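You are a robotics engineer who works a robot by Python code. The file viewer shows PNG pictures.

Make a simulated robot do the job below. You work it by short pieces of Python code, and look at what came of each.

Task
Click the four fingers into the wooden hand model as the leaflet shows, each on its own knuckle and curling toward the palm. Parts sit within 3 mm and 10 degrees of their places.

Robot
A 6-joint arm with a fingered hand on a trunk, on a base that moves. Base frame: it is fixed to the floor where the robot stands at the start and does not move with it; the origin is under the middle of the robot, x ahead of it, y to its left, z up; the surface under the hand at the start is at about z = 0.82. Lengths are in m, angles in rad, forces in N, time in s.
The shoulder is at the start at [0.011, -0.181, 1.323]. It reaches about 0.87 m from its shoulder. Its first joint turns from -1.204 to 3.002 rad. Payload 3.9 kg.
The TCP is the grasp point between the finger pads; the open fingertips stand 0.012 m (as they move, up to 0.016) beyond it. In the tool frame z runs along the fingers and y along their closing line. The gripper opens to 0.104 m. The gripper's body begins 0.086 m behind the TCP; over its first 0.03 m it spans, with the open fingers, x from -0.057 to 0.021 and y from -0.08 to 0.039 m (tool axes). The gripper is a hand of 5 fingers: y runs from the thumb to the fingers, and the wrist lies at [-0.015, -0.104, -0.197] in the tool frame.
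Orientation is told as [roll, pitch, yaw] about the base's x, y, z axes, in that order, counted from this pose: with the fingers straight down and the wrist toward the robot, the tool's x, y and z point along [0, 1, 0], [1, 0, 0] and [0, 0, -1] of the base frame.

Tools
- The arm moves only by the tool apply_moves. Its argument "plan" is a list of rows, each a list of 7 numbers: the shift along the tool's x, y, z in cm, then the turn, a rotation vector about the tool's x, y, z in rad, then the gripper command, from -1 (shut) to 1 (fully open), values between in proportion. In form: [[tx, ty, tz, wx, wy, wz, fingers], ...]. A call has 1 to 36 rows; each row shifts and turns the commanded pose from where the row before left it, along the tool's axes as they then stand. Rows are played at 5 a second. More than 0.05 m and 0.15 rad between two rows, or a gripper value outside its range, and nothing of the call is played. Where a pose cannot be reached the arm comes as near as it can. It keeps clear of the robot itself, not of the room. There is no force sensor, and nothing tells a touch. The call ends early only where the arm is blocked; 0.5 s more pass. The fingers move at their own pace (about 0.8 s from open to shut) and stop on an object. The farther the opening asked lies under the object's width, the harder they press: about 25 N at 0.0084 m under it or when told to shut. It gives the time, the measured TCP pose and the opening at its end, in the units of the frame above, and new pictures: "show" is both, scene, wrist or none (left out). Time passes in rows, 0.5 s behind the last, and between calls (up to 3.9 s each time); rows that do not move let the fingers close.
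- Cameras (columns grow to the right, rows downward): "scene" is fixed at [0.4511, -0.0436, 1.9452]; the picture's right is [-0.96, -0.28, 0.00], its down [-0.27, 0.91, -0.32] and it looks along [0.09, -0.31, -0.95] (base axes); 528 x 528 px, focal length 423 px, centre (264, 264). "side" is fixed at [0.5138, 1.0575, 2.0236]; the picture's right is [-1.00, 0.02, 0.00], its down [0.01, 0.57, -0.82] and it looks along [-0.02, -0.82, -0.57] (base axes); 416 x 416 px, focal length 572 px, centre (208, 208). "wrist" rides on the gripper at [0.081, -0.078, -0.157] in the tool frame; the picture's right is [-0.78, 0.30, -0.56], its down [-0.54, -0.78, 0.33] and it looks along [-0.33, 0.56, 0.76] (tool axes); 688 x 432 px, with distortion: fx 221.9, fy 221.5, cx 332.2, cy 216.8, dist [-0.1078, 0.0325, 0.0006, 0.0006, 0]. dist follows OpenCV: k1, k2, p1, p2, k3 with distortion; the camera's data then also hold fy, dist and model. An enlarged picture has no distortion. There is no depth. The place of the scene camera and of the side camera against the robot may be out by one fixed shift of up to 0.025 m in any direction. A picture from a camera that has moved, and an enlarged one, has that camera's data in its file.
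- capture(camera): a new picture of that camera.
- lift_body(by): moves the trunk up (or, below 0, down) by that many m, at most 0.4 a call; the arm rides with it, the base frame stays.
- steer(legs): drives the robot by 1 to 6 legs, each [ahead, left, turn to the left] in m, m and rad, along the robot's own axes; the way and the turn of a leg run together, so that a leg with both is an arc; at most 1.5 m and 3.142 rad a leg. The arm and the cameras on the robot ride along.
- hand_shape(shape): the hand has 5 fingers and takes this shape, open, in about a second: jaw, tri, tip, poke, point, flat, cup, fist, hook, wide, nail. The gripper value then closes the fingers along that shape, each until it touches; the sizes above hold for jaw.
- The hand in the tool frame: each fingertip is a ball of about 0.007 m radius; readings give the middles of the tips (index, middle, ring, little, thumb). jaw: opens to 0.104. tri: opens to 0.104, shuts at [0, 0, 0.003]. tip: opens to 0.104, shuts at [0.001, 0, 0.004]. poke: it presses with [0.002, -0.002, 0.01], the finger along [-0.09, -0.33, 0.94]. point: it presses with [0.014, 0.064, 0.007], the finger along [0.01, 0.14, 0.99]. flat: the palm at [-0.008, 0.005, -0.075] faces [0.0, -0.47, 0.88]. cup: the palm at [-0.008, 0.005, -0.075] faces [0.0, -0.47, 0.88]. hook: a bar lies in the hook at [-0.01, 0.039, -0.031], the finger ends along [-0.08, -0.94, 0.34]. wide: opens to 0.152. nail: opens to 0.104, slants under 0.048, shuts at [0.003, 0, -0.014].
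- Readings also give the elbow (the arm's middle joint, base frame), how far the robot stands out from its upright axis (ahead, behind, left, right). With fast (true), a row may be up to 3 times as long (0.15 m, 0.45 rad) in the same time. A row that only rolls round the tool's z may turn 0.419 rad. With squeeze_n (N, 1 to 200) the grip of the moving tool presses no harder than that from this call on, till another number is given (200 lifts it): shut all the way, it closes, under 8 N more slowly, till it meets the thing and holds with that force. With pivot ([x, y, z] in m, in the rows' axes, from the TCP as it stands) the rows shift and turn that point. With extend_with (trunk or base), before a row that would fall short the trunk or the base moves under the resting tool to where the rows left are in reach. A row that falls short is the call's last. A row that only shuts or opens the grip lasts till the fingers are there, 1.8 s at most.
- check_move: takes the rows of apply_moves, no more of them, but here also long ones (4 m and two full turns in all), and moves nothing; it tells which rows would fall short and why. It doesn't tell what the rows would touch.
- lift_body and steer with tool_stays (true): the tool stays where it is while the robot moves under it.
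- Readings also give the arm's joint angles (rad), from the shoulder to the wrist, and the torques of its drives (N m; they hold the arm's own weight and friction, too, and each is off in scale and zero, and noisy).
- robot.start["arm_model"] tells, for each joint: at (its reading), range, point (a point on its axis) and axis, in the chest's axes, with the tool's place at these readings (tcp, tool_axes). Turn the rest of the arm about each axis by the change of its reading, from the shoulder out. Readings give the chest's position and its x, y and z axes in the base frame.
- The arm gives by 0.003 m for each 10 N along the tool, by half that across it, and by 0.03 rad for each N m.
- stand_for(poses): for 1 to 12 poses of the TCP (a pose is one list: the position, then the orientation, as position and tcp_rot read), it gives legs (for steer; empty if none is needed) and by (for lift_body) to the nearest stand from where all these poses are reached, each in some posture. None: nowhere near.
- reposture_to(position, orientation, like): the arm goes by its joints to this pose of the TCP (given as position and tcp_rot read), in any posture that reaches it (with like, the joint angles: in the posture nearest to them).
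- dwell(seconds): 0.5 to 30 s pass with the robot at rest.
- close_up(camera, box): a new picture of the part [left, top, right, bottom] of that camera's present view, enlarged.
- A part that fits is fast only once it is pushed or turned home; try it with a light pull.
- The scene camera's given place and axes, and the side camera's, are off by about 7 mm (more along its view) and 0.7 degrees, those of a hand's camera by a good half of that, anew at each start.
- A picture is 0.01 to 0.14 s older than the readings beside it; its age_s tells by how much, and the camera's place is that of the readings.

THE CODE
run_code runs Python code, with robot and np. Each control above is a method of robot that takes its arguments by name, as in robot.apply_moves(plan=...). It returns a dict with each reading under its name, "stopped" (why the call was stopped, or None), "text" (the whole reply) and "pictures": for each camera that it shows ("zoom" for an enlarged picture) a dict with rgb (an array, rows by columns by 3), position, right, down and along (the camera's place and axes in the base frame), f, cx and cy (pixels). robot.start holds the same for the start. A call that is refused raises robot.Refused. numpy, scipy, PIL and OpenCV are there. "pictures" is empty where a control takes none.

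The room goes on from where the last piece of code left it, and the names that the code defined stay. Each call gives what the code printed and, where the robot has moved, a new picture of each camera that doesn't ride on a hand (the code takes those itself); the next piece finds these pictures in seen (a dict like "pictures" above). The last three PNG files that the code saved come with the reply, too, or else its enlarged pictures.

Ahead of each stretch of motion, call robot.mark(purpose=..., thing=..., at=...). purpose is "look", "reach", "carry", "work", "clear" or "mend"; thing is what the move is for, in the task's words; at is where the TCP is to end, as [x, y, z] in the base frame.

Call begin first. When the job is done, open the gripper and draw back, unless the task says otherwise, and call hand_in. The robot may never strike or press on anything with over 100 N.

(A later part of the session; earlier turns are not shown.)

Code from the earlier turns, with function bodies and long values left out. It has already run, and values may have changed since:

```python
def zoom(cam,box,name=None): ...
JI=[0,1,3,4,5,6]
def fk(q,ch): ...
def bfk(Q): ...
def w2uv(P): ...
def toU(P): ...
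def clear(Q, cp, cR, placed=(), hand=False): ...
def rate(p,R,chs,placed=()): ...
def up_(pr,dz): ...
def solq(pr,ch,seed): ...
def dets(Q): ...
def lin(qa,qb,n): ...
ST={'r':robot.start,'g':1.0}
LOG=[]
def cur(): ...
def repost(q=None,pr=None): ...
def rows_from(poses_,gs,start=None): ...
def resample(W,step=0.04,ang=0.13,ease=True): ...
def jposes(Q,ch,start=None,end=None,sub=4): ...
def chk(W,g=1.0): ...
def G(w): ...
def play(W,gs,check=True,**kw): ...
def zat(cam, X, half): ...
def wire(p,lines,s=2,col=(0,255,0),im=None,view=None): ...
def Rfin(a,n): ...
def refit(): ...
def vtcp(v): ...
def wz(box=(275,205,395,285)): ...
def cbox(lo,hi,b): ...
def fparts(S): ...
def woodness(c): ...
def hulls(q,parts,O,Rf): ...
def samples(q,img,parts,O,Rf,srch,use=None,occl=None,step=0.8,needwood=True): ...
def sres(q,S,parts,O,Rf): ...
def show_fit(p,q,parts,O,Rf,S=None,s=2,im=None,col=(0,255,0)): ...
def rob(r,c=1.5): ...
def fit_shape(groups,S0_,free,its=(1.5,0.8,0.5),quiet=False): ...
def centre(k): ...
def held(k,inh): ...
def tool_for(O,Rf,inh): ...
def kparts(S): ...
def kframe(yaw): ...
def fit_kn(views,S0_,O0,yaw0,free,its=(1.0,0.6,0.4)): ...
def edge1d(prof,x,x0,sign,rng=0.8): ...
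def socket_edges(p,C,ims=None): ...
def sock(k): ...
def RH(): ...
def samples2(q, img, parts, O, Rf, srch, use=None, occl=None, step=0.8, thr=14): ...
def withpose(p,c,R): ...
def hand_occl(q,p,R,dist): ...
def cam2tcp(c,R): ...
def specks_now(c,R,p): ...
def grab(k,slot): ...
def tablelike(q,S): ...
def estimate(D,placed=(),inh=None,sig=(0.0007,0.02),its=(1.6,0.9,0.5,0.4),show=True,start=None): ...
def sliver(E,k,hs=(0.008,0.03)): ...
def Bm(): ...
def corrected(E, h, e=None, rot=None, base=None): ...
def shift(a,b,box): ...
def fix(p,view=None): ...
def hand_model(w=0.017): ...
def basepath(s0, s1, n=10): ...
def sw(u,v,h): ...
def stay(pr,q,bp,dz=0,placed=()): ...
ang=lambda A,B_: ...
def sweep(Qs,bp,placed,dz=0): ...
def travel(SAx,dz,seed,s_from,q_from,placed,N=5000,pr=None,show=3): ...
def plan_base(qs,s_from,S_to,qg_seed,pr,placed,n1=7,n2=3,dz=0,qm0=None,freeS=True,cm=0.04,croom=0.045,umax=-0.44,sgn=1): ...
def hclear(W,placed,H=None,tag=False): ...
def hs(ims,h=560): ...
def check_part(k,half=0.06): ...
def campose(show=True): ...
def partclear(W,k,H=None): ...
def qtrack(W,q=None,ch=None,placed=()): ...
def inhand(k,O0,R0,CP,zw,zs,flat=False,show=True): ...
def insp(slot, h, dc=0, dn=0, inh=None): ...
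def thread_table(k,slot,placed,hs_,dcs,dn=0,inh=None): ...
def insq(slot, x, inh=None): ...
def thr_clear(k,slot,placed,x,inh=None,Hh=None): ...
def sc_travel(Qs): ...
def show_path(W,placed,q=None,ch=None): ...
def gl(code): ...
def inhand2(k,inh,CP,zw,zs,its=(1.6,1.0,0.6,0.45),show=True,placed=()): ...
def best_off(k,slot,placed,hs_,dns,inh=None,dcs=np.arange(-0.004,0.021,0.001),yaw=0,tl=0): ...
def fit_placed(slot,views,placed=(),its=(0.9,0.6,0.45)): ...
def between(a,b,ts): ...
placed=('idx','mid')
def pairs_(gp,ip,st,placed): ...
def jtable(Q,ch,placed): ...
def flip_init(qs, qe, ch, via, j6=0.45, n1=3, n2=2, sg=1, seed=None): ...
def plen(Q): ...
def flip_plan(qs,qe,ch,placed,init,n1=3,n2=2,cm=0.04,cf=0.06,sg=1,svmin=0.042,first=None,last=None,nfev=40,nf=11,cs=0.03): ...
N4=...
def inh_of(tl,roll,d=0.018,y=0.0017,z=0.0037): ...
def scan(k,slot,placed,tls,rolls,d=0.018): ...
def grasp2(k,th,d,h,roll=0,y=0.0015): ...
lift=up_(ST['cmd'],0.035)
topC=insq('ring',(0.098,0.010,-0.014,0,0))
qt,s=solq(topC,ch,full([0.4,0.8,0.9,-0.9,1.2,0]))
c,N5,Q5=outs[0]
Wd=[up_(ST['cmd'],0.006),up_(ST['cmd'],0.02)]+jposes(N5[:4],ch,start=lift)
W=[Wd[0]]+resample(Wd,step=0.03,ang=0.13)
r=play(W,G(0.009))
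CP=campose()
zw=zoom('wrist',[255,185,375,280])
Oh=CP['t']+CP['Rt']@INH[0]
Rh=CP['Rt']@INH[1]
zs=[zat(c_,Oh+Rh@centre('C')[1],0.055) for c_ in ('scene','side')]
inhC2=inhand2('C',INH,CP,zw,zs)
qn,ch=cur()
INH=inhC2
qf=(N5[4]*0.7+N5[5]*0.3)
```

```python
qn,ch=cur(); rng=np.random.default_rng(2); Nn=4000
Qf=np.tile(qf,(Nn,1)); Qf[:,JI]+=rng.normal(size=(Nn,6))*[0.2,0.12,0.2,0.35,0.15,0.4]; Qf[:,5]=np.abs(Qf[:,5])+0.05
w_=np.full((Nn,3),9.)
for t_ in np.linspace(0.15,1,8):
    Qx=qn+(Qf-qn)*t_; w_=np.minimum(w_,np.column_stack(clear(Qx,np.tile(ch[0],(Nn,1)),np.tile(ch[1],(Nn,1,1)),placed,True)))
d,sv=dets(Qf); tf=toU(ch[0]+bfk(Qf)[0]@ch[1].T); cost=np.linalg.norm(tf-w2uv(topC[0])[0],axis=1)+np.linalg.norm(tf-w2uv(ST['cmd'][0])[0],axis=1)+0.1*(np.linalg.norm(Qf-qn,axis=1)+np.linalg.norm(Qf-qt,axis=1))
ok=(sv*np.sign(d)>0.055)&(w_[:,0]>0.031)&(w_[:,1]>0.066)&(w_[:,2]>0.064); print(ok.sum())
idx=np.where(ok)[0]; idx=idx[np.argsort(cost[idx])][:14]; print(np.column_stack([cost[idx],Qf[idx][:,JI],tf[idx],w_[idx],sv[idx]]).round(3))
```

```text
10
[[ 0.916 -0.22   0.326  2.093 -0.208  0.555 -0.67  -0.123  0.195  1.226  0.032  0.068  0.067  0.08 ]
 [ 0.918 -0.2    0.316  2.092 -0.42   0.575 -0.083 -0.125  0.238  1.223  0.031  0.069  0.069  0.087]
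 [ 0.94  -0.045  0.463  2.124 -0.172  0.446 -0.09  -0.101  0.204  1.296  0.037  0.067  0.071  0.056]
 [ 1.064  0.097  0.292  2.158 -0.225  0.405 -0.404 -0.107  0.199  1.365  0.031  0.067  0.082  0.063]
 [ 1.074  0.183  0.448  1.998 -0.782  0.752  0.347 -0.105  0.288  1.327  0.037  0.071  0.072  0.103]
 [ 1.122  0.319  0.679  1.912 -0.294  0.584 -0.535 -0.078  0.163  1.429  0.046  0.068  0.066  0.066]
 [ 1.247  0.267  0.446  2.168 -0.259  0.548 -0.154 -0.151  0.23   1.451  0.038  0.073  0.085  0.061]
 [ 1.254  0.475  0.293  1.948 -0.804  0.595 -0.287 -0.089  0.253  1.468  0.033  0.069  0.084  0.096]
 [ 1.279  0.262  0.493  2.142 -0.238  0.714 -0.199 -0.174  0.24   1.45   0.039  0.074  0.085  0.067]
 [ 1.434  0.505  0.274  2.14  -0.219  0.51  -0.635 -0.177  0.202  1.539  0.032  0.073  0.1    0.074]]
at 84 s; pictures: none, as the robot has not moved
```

```python
def try_rep(qf):
    qn,ch=cur(); Q=lin(qn,qf,9); a,b,c=clear(Q,np.tile(ch[0],(9,1)),np.tile(ch[1],(9,1,1)),placed,True); print(qf[JI].round(2),'self %.3f room %.3f model %.3f'%(a.min(),b.min(),c.min()),dets(qf[None]))
    if b.min()<0.05 or c.min()<0.05: print('too near'); return None
    try: return repost(qf)
    except robot.Refused as e: print('refused:',e); return None
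r=try_rep(N5[4])
if r is None:
    for q_ in (N5[4],qf,N4[4]):
        pr=fk(q_,ch)[:2]; print(robot.check_move(plan=rows_from([pr],[G(0.009)]))['text']); print('--')
```

```text
[ 0.06  0.27  1.64  0.03  0.21 -0.11] self 0.030 room 0.062 model 0.060 (array([0.0002]), array([0.0414]))
refused: it found no way there; nothing moved
would fall short: row 1 (row 1: the arm can't take that pose from this posture; short by 0.014 m and 0.262 rad; another posture of the arm reaches the last pose; with extend_with the robot looks for a place from which the rows are in reach)
fingertips at the last pose, as now bent (base frame): [[0.597, -0.157, 1.078], [0.59, -0.171, 1.085], [0.58, -0.184, 1.088], [0.564, -0.19, 1.099], [0.583, -0.165, 1.056]]
--
every row is in reach
fingertips at the last pose, as now bent (base frame): [[0.593, -0.165, 1.085], [0.586, -0.178, 1.093], [0.577, -0.191, 1.097], [0.56, -0.196, 1.109], [0.578, -0.174, 1.063]]
--
would fall short: row 1 (row 1: the arm can't take that pose from this posture; short by 0.021 m and 0.349 rad; another posture of the arm reaches the last pose; with extend_with the robot looks for a place from which the rows are in reach)
fingertips at the last pose, as now bent (base frame): [[0.556, -0.142, 1.026], [0.549, -0.154, 1.036], [0.539, -0.165, 1.043], [0.524, -0.168, 1.056], [0.538, -0.152, 1.007]]
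--
at 84 s; pictures: scene, side
```

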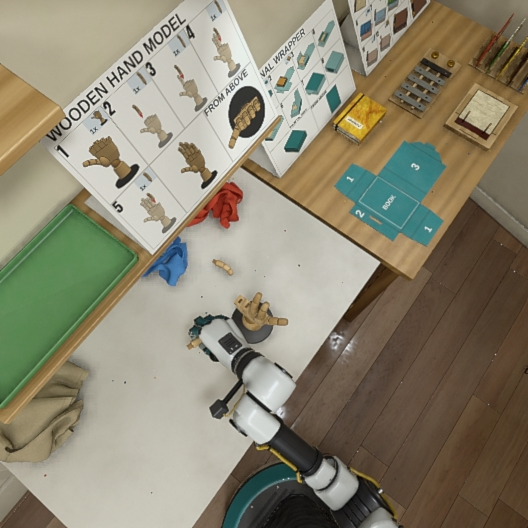

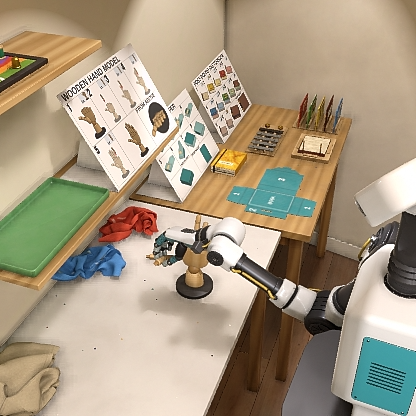

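```python
def probe(W,qend,ch,g):
    # rows that turn only the last joint from the expected end posture: they run out at its limit only if the posture is the expected one
    out=[]
    for sgn in (1,-1):
        P=[]
        for a in (0.7,1.4,2.1,2.6):
            q=qend.copy(); q[6]=sgn*a if abs(qend[6])<0.6 else qend[6]+(sgn*2.6-qend[6])*a/2.6; P.append(fk(q,ch)[:2])
        Q=np.array([qend]*1); P=jposes(lin(qend,np.r_[qend[:6],sgn*2.6],9),ch,start=W[-1],sub=1)[1:]
        out.append(robot.check_move(plan=rows_from(list(W)+P,[g]*(len(W)+len(P))))['text'].split('\n')[0][:160])
    return out
qn,ch=cur(); INH=inhC2
topC=insq('ring',(0.098,0.011,-0.014,0,0)); qt,s=solq(topC,ch,qt)
Qd=np.vstack([lin(qn,N5[4],4),N5[5:-1],qt]); Wd=jposes(Qd,ch,start=ST['cmd'],end=topC)
W=resample(Wd,step=0.03,ang=0.13); print(len(W)); print(chk(W,G(0.009))); print(probe(W,qt,ch,G(0.009)))
T=show_path(W,placed)
for x in rate(topC[0],topC[1],[ch],placed)[0]: print(x['q'][JI].round(2),np.round(x['cl'],3))
```

```text
21
every row is in reach
fingertips at the last pose, as now bent (base frame): [[0.55, -0.265, 1.112], [0.551, -0.265, 1.129], [0.549, -0.268, 1.145], [0.539, -0.263, 1.162], [0.539, -0.29, 1.116]]
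['every row is in reach', 'every row is in reach']
u v z | q | self room(arm) model(arm) sv | model(hand) room(hand)
[[ 0.043  0.129  1.018  0.295  0.249  1.741  0.21  -0.879  0.367  0.033  0.168  0.095 -0.124  0.061  0.065]
 [ 0.047  0.124  1.021  0.266  0.25   1.728  0.192 -0.743  0.305  0.032  0.166  0.092 -0.116  0.06   0.062]
 [ 0.05   0.116  1.026  0.239  0.255  1.714  0.165 -0.61   0.251  0.033  0.167  0.088 -0.105  0.059  0.061]
 [ 0.05   0.109  1.031  0.213  0.26   1.699  0.138 -0.479  0.199  0.034  0.168  0.086 -0.089  0.057  0.062]
 [ 0.049  0.105  1.037  0.186  0.264  1.685  0.113 -0.348  0.145  0.034  0.171  0.085 -0.07   0.058  0.064]
 [ 0.045  0.105  1.043  0.157  0.265  1.674  0.094 -0.215  0.087  0.034  0.174  0.087 -0.047  0.06   0.066]
 [ 0.039  0.107  1.049  0.127  0.262  1.663  0.079 -0.079  0.024  0.033  0.177  0.092 -0.021  0.06   0.071]
 [ 0.031  0.109  1.056  0.095  0.26   1.667  0.128  0.045 -0.102  0.032  0.169  0.097  0.002  0.06   0.077]
 [ 0.021  0.109  1.063  0.071  0.267  1.642  0.054  0.179 -0.106  0.034  0.153  0.101  0.033  0.06   0.085]
 [ 0.015  0.104  1.072  0.061  0.3    1.612 -0.023  0.279 -0.1    0.042  0.143  0.1    0.057  0.057  0.093]
 [ 0.015  0.093  1.08   0.07   0.359  1.57  -0.142  0.338 -0.037  0.056  0.14   0.092  0.071  0.055  0.097]
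 [ 0.016  0.082  1.087  0.083  0.424  1.529 -0.255  0.386  0.029  0.072  0.141  0.083  0.08   0.055  0.099]
 [ 0.016  0.073  1.095  0.095  0.488  1.492 -0.347  0.443  0.071  0.088  0.144  0.078  0.086  0.056  0.102]
 [ 0.014  0.064  1.103  0.108  0.55   1.455 -0.425  0.509  0.098  0.101  0.151  0.075  0.092  0.049  0.106]
 [ 0.014  0.055  1.11   0.126  0.612  1.415 -0.499  0.579  0.12   0.111  0.16   0.073  0.096  0.044  0.11 ]
 [ 0.014  0.043  1.116  0.155  0.67   1.362 -0.576  0.655  0.139  0.12   0.171  0.073  0.095  0.038  0.113]
 [ 0.016  0.029  1.12   0.197  0.719  1.291 -0.654  0.746  0.144  0.126  0.183  0.074  0.092  0.032  0.113]
 [ 0.018  0.013  1.121  0.259  0.755  1.193 -0.734  0.862  0.127  0.131  0.195  0.076  0.087  0.029  0.112]
 [ 0.02  -0.003  1.12   0.344  0.774  1.062 -0.817  1.01   0.08   0.133  0.203  0.081  0.079  0.03   0.109]
 [ 0.021 -0.01   1.118  0.407  0.774  0.965 -0.867  1.118  0.034  0.134  0.206  0.084  0.074  0.029  0.108]
 [ 0.021 -0.013  1.118  0.436  0.773  0.921 -0.89   1.165  0.012  0.134  0.207  0.085  0.071  0.028  0.107]]
[ 0.38  0.96  1.28  2.28 -0.99 -2.81] [0.152 0.218 0.085]
[ 0.44  0.77  0.92 -0.89  1.16  0.01] [0.134 0.207 0.085]
at 84 s; pictures: scene, side
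```

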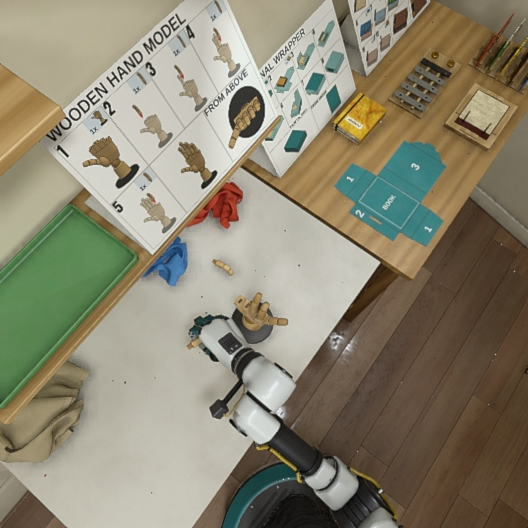

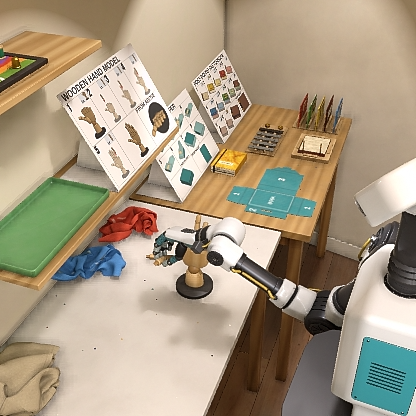

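```python
Wd2=Wd+[insq('ring',(0.088,0.016,-0.016,0,0)),insq('ring',(0.078,0.019,-0.016,0,0))]
W=resample(Wd2,step=0.028,ang=0.13); print(len(W),[round(d*1e3) for d,i in hclear(W,placed)])
qe,_=solq(W[-1],ch,qt); pb=probe(W,qe,ch,G(0.009)); print(pb)
if all(p.startswith('every') for p in pb):
    r=play(W,G(0.009)); print(r['fingertips'])
    CP=campose(); zw=zoom('wrist',[255,185,375,280]); Oh=CP['t']+CP['Rt']@INH[0]; Rh=CP['Rt']@INH[1]
    zs=[zat(c_,Oh+Rh@centre('C')[1],0.055) for c_ in ('scene','side')]
    inhC3=inhand2('C',INH,CP,zw,zs)
```

```text
21 [61, 60, 59, 57, 58, 60, 60, 60, 59, 56, 54, 57, 52, 46, 41, 34, 29, 29, 28, 24, 21]
['every row is in reach', 'every row is in reach']
t 88.7 stopped None pos [ 0.5413 -0.288   1.0971] uv [ 0.023  -0.0222  1.0971] w 0.0164 q [ 0.457  0.747  0.852 -0.899  1.194 -0.038]
  err mm [-0.21 -1.05 -0.41] mrad [ 3.3 -2.7 -2.7]
[[0.0065, 0.0149, 0.004], [-0.0104, 0.0142, 0.0034], [-0.0266, 0.0121, 0.0002], [-0.043, 0.0133, -0.0114], [0.0009, -0.0121, 0.0018]]
specks 5 rms 0.43 dcam [-0.52  0.21 -1.76] [ 0.7  0.6 -0.2] tcp-cmd mm [-0.37  0.14 -0.42] mrad [ 4.6 -5.2 -0.8] raw tcp-cmd [0.1  0.02 1.43]
n [116, 37, 49] in hand [17.65  1.41  5.68] aux [ 0.04  0.04 -0.04  0.27 -0.37 -0.42] sd rot [25.5 11.   6.8]
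[[-0.998 -0.009  0.069]
 [ 0.012 -0.999  0.044]
 [-0.068 -0.045 -0.997]]
at 89 s; pictures: scene, side, b.png, a.png
```

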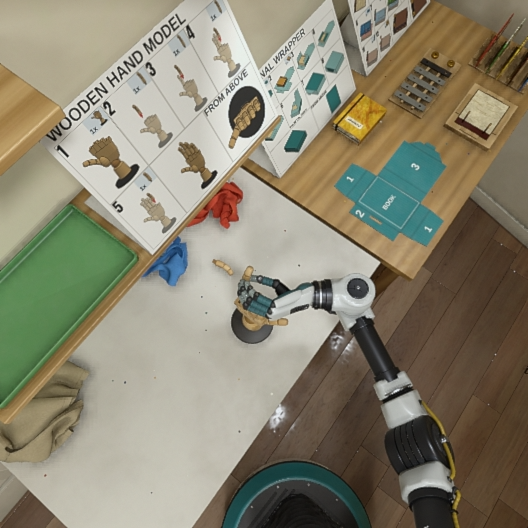

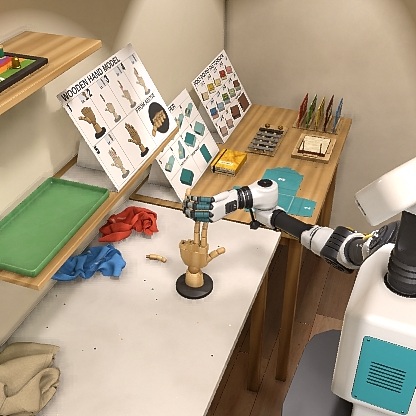

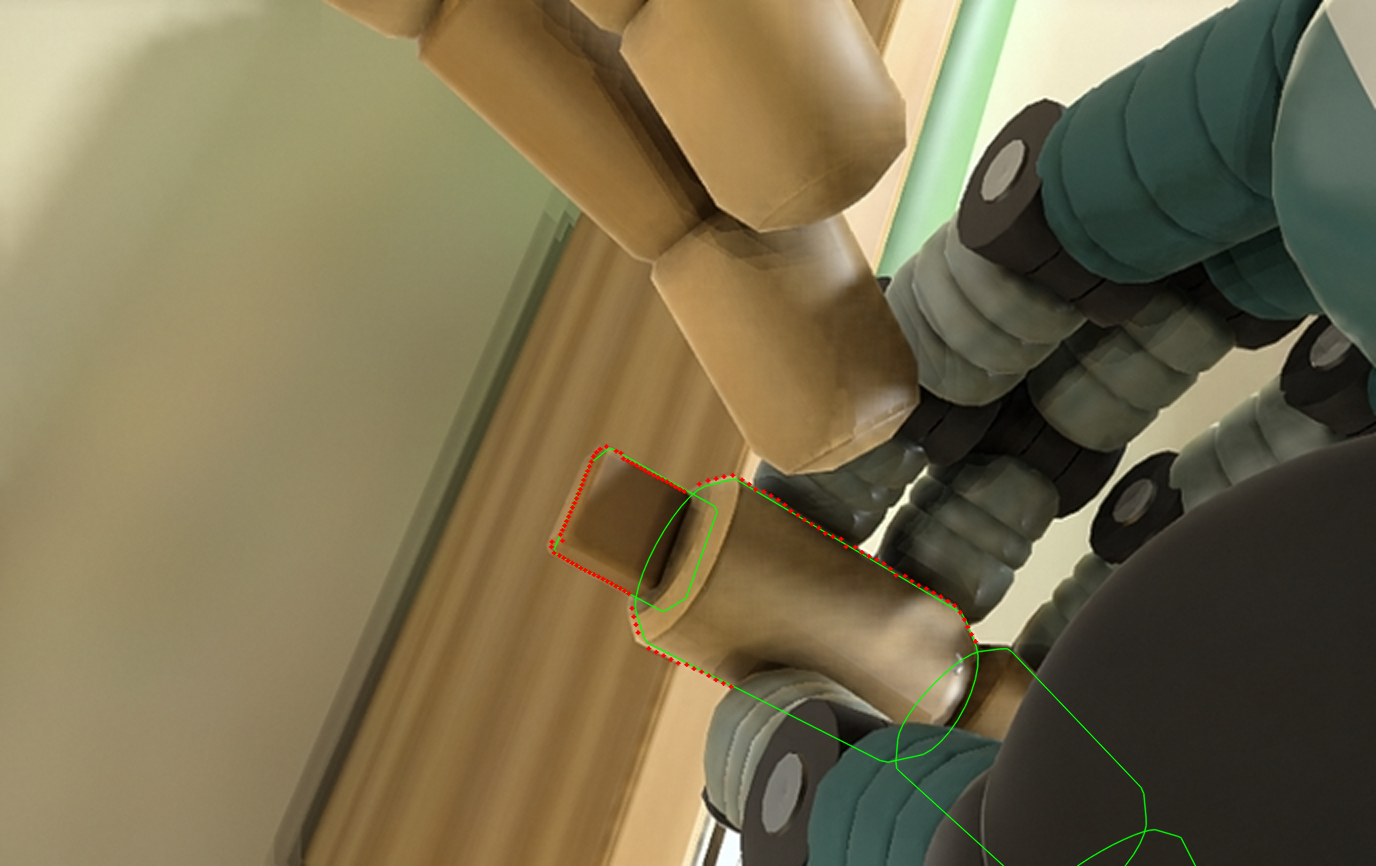

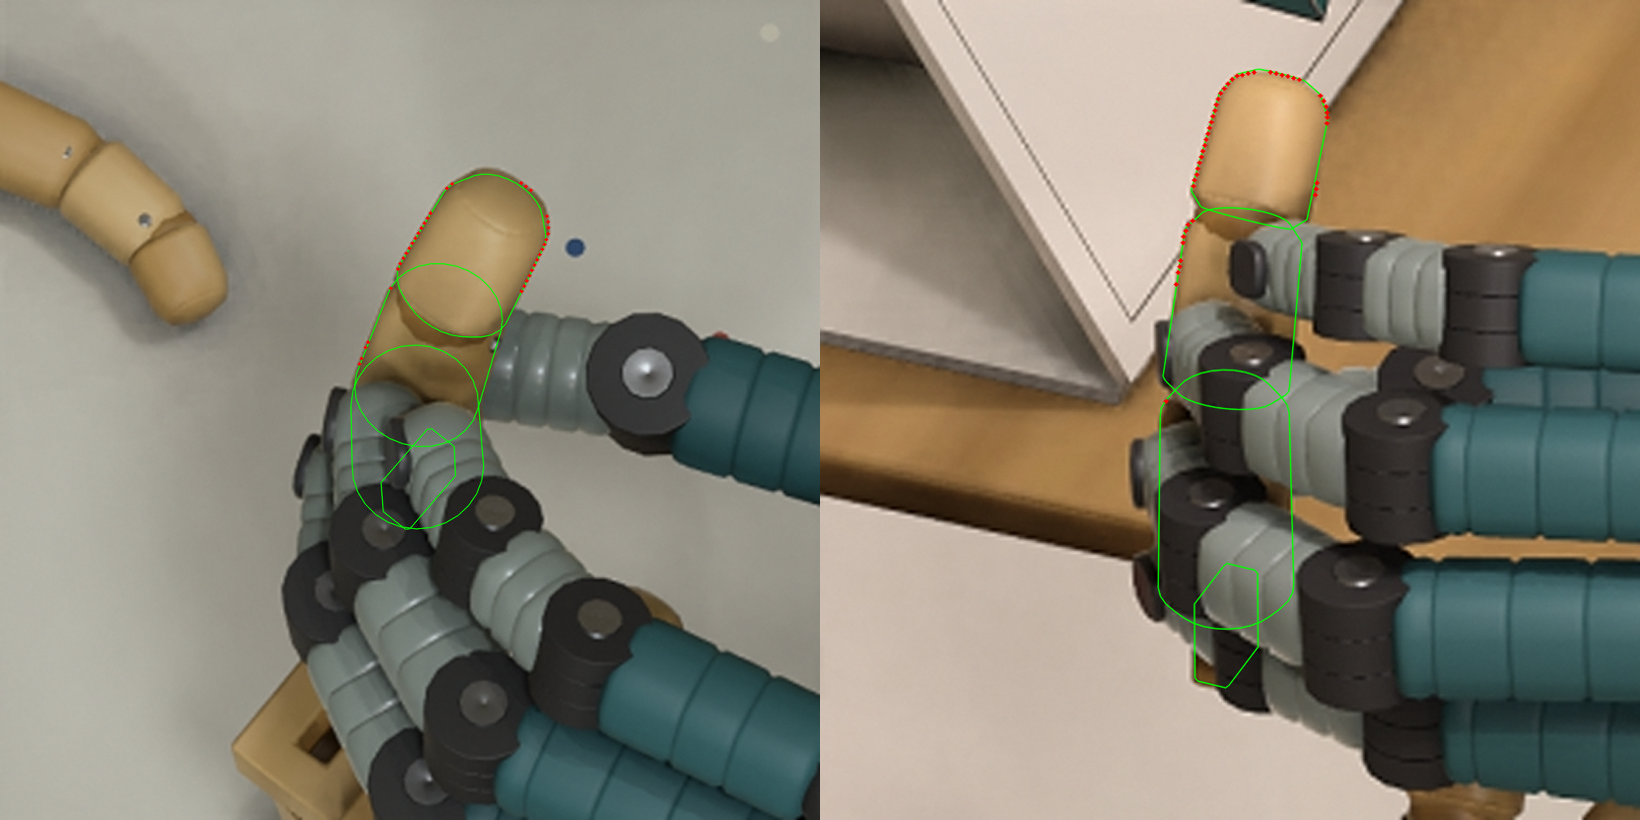

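```python
INH=(np.array([0.0182,0.0014,0.0055]),inhC3[1])
HM=np.vstack([hand_model(0.0165)[:-1],np.repeat(held('C',INH)[::2],3,0),hand_model(0.0165)[-1:]])
best_off('C','ring',placed,[0.07,0.06,0.052,0.044,0.036,0.028,0.021,0.015,0.01,0.006],(0,-0.004,-0.008,-0.012,-0.015,-0.018),dcs=np.arange(-0.004,0.024,0.001))
thread_table('C','ring',placed,[0.012,0.008,0.004,0,-0.005,-0.011],[-0.003,0,0.003])
```

```text
dn        0       -4       -8      -12      -15      -18
 70   6.0@11   9.4@14  13.0@17  14.7@18  15.8@18  16.7@17
 60   5.0@17   6.6@16   8.1@16   9.7@16  10.8@16  11.1@16
 52   2.6@15   4.4@15   6.0@15   7.7@15   8.9@15   9.2@14
 44   3.0@12   4.3@12   5.7@13   7.3@13   8.6@13   8.8@12
 36   4.1@ 8   5.7@ 8   7.0@ 9   8.6@ 9   9.4@ 9   8.1@ 9
 28   4.5@ 5   6.4@ 5   8.0@ 5   8.1@ 6   8.4@ 8   7.3@ 8
 21   4.1@ 3   6.5@ 3   8.2@ 3   8.4@ 4   8.5@ 6   7.3@ 5
 15   4.1@ 3   7.3@ 2   9.0@ 2   9.9@ 2   9.3@ 3   8.0@ 2
 10   4.1@ 3   8.0@ 1   9.6@ 1  10.6@ 1  10.3@ 0   8.3@-1
  6   4.0@ 2   7.1@ 0   8.7@ 0   9.6@ 0  10.4@-1   8.3@-2
dc [-3.  0.  3.]
[[ 12.    2.7   5.4   4.2   3.9]
 [  8.    2.7   5.5   4.2   3.9]
 [  4.    2.7   5.5   2.9   3.9]
 [  0.    2.7   4.4   1.6   3.9]
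 [ -5.    2.7   3.    0.2  -0.2]
 [-11.    2.7   1.3  -1.4  -6.2]]
at 89 s; pictures: none, as the robot has not moved
```

```python
xs=[(0.071,0.018,-0.016),(0.061,0.0165,-0.016),(0.052,0.015,-0.016),(0.044,0.013,-0.0158),(0.036,0.0095,-0.0145),(0.028,0.0065,-0.012),(0.021,0.0035,-0.008),(0.015,0.0015,-0.0035),(0.0115,0.0005,-0.0007),(0.009,0.0002,0),(0.008,0,0)]
W=[insq('ring',x+(0,0)) for x in xs]; print([round(d*1e3,1) for d,i in hclear(W,placed)])
r=play(W,G(0.009)); print(r['fingertips'],r['joint torques'])
D=grab('C','ring'); E=estimate(D,placed=placed)
```

```text
[np.float64(16.8), np.float64(11.4), np.float64(9.1), np.float64(8.7), np.float64(9.3), np.float64(8.4), np.float64(7.7), np.float64(7.2), np.float64(4.6), np.float64(3.9), np.float64(3.9)]
t 91.3 stopped None pos [ 0.5329 -0.263   1.0261] uv [ 0.0058 -0.0022  1.0261] w 0.0164 q [ 0.375  0.682  0.799 -0.878  1.213 -0.199]
  err mm [-0.98 -0.13 -1.54] mrad [-0.4 -0.5 -0.8]
[[0.0065, 0.0149, 0.004], [-0.0104, 0.0157, 0.0021], [-0.0284, 0.0118, -0.0003], [-0.043, 0.0133, -0.0114], [0.0009, -0.0121, 0.0018]] [12.79, 11.65, 0.57, 7.17, 1.52, 0.25, 0.13]
tenon end vs socket (n,c,z) mm [0.16 0.74 6.89] sd [0.21 0.16 0.16] rot mrad (n,c,z) [-5.9 -6.   0.7] sd [ 3.4  5.1 13.8] | n 7 65 35 [130, 57] [0.35 0.02 0.18 0.   0.05]
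  in hand [18.33  1.17  5.86] [-0.8  8.6  2.9] tcp-cmd [ 0.51  0.65 -0.98]
at 91 s; pictures: scene, side, b.png, c.png
```

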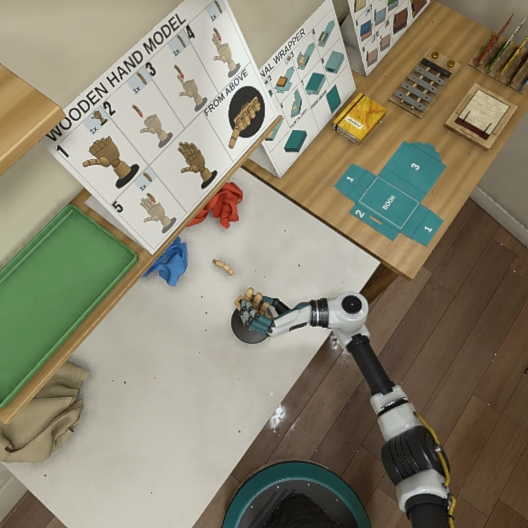

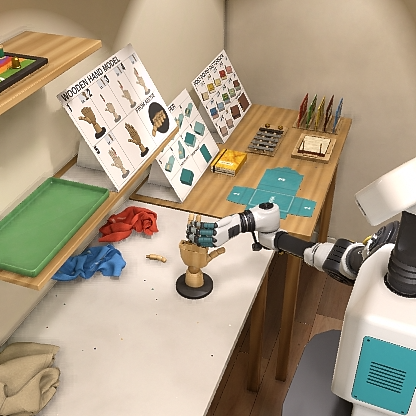

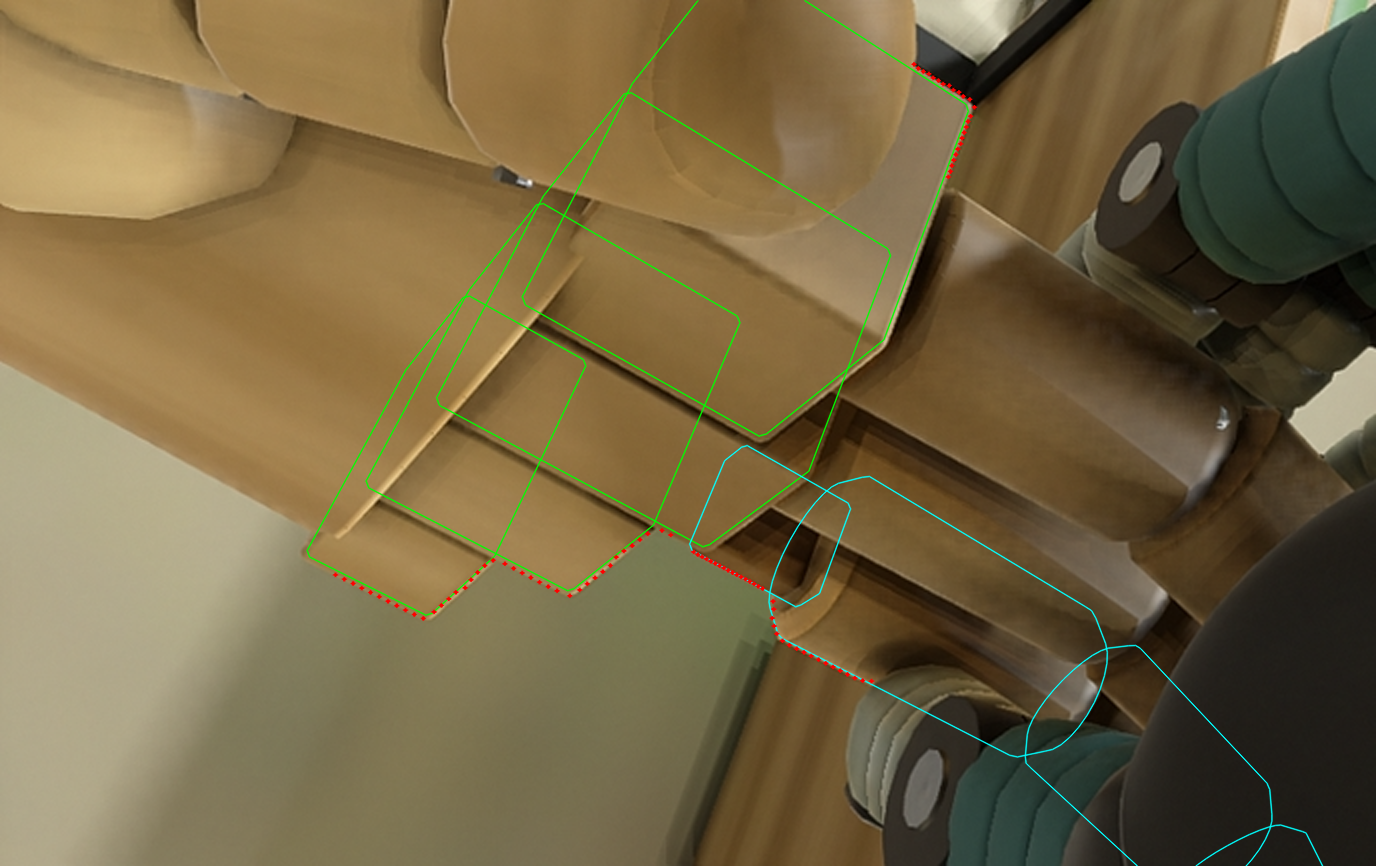

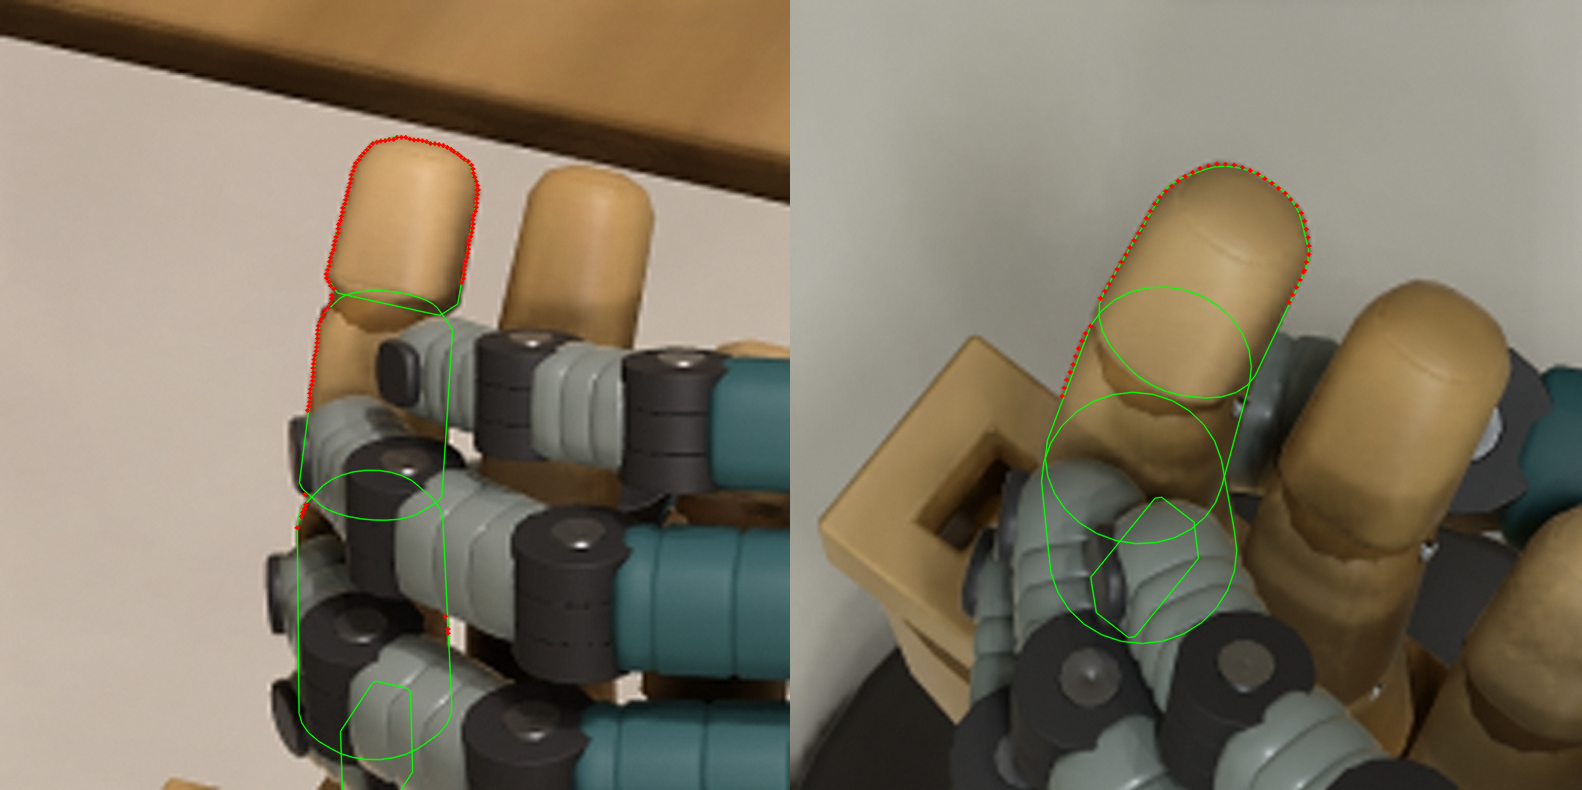

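```python
INH=E['inh']
tg=corrected(E,1.0,e=[0.1,0.55,E['e'][2]],rot=[0,0,0])
r=play(between(ST['cmd'],tg,(0.45,0.85,1.0)),G(0.009)); print(r['fingertips'],r['joint torques'])
D=grab('C','ring'); E=estimate(D,placed=placed)
```

```text
t 92.4 stopped None pos [ 0.5344 -0.2636  1.0215] uv [ 0.0074 -0.0022  1.0215] w 0.0164 q [ 0.38   0.674  0.782 -0.881  1.218 -0.211]
  err mm [ 0.22 -1.2  -0.25] mrad [-0.4 -0.5 -0.8]
[[0.0065, 0.0149, 0.004], [-0.0104, 0.0157, 0.0021], [-0.0284, 0.0118, -0.0003], [-0.043, 0.0133, -0.0114], [0.0009, -0.0121, 0.0018]] [12.55, 10.5, 0.73, 7.55, 1.51, 0.27, 0.16]
tenon end vs socket (n,c,z) mm [ 0.07 -0.04  1.95] sd [0.3  0.22 0.16] rot mrad (n,c,z) [ -3.7 -10.8  -4.6] sd [ 4.1  6.4 15. ] | n 7 55 20 [126, 54] [0.29 0.   0.2  0.06 0.  ]
  in hand [18.17  1.07  5.59] [ 5.   4.8 -1.7] tcp-cmd [ 0.22  0.28 -0.21]
at 92 s; pictures: scene, side, b.png, c.png
```

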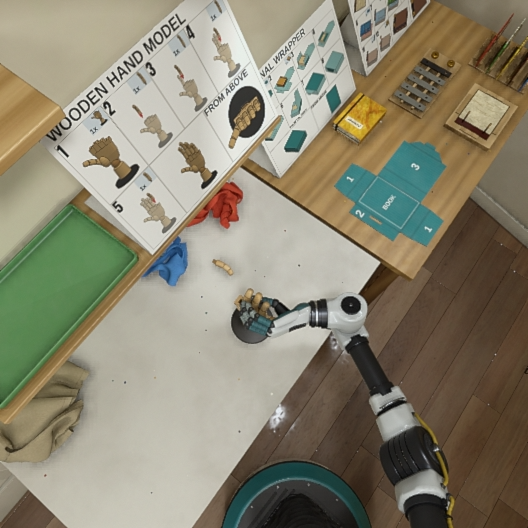

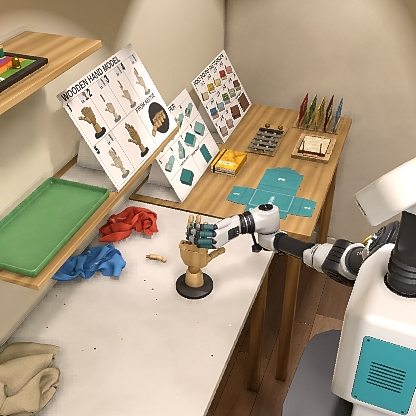

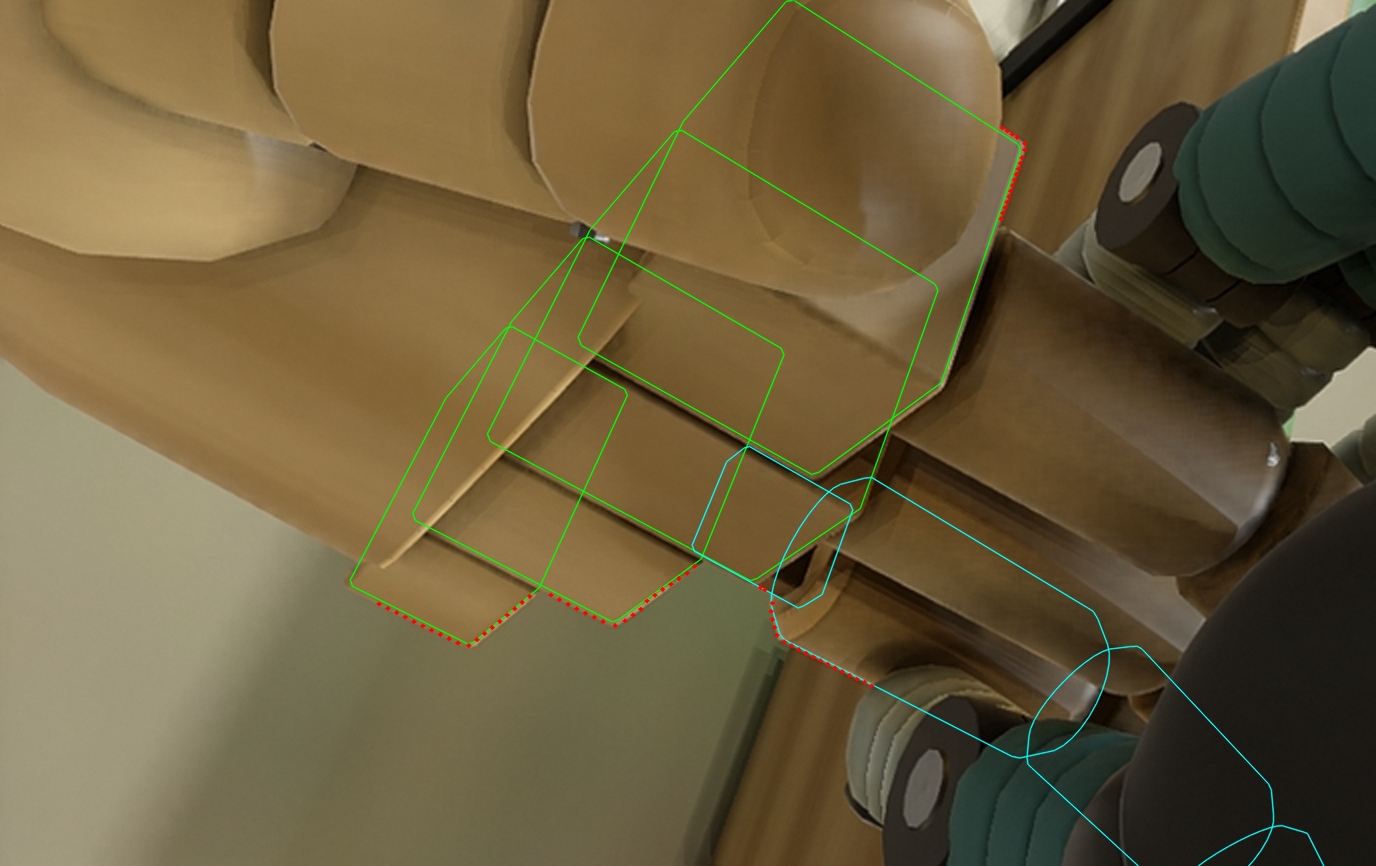

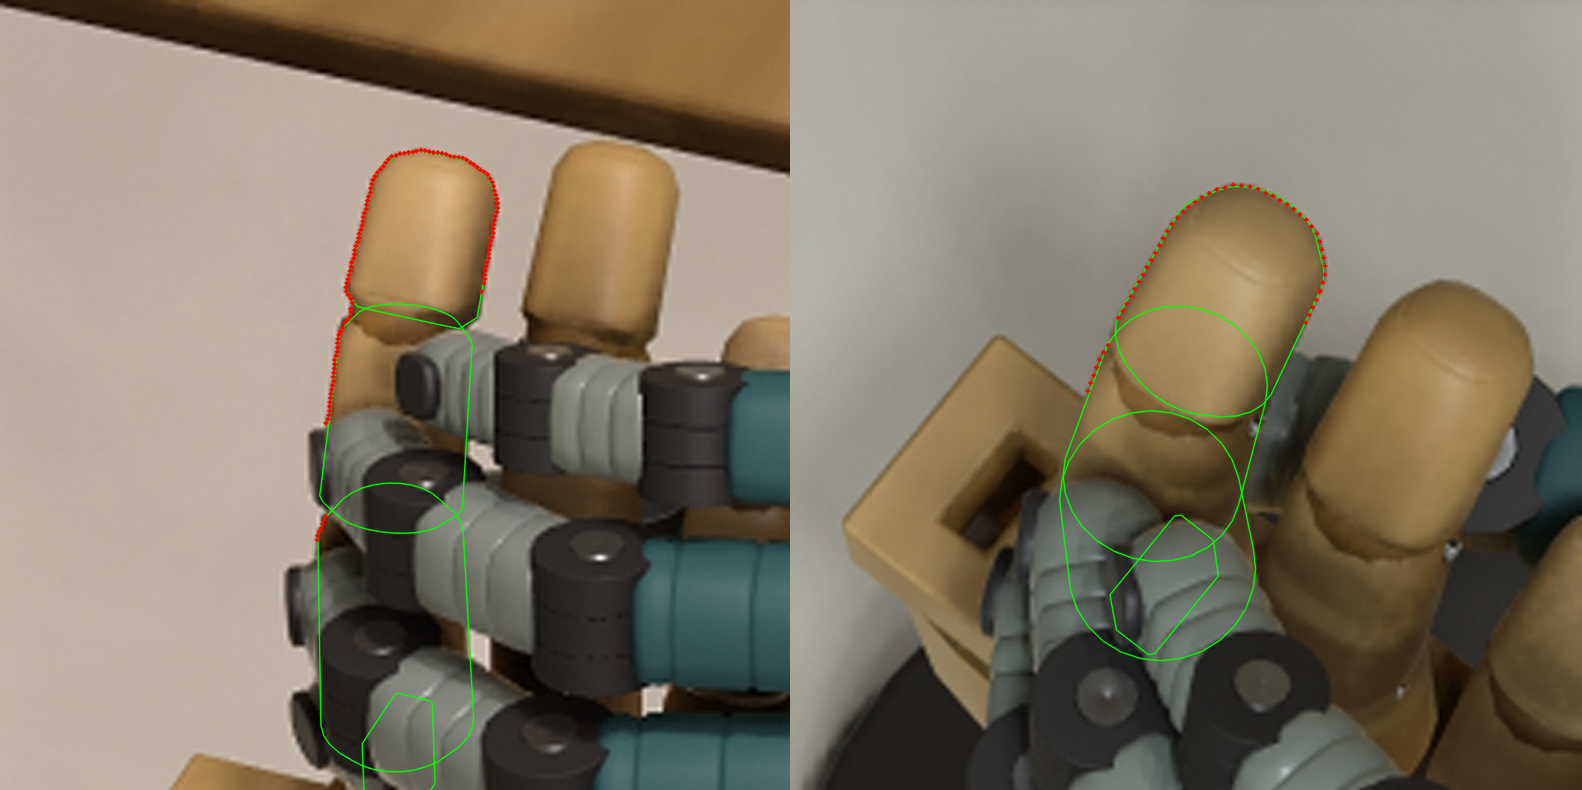

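```python
INH=E['inh']
robot.mark(purpose='work',thing='ring finger',at=[float(x) for x in insp('ring',-0.0107)[0]])
a2=corrected(E,-3.0,e=[0,0,E['e'][2]],rot=[0,0,0])
r=play(between(ST['cmd'],a2,(0.3,0.6,0.85,1.0)),G(0.009)); print(r['fingertips'],r['joint torques'])
D=grab('C','ring'); E=estimate(D,placed=placed,sig=(0.001,0.02),its=(2.2,1.4,0.8,0.5,0.4))
if E['e'][2]<-1.9 and np.abs(E['e'][:2]).max()<0.9:
    INH=E['inh']; a2=corrected(E,-10.7-3.5,e=[0.6*E['e'][0],0.6*E['e'][1],E['e'][2]],rot=[0,0,0])
    r=play(between(ST['cmd'],a2,(0.2,0.42,0.62,0.8,0.93,1.0)),G(0.009)); print(r['fingertips'],r['joint torques'])
    D=grab('C','ring'); E=estimate(D,placed=placed,sig=(0.0015,0.02),its=(2.2,1.4,0.8,0.5,0.4))
```

```text
t 93.4 stopped None pos [ 0.5343 -0.262   1.0162] uv [ 0.0067 -0.0008  1.0162] w 0.0164 q [ 0.384  0.665  0.763 -0.883  1.225 -0.227]
  err mm [ 0.12  0.4  -0.61] mrad [-0.4 -0.5 -0.8]
[[0.0065, 0.0149, 0.004], [-0.0104, 0.0157, 0.0021], [-0.0284, 0.0118, -0.0003], [-0.043, 0.0133, -0.0114], [-0.0006, -0.0123, 0.0023]] [13.23, 10.44, 0.72, 7.28, 1.29, 0.28, 0.18]
tenon end vs socket (n,c,z) mm [ 0.78 -0.16 -3.51] sd [0.32 0.25 0.17] rot mrad (n,c,z) [  4.4 -16.4  -5.4] sd [ 4.8  6.5 15.5] | n 7 37 16 [123, 51] [ 0.2  -0.    0.21  0.04  0.02]
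  in hand [18.04  0.74  5.14] [ 0.7  6.1 -7.7] tcp-cmd [ 0.44 -0.28 -0.87]
t 94.9 stopped None pos [ 0.5335 -0.2632  1.0074] uv [ 0.0064 -0.0022  1.0074] w 0.0155 q [ 0.401  0.653  0.714 -0.888  1.248 -0.26 ]
  err mm [-1.08 -0.54  1.29] mrad [-0.8 -4.6 -1.9]
[[0.0047, 0.0142, 0.0045], [-0.0111, 0.0151, 0.003], [-0.028, 0.0123, 0.0008], [-0.043, 0.0133, -0.0114], [-0.0004, -0.0117, 0.0022]] [12.03, 9.54, 0.82, 4.83, 0.48, -0.04, 0.15]
tenon end vs socket (n,c,z) mm [  0.39  -0.03 -10.65] sd [0.31 0.26 0.2 ] rot mrad (n,c,z) [ -7.  -14.3  -3.9] sd [ 4.8  6.5 14.6] | n 7 34 9 [135, 53] [0.28 0.   0.2  0.03 0.01]
  in hand [17.06  0.95  5.51] [-1.5  0.2 11.4] tcp-cmd [1.02 0.09 1.71]
at 95 s; pictures: scene, side, b.png, c.png
```

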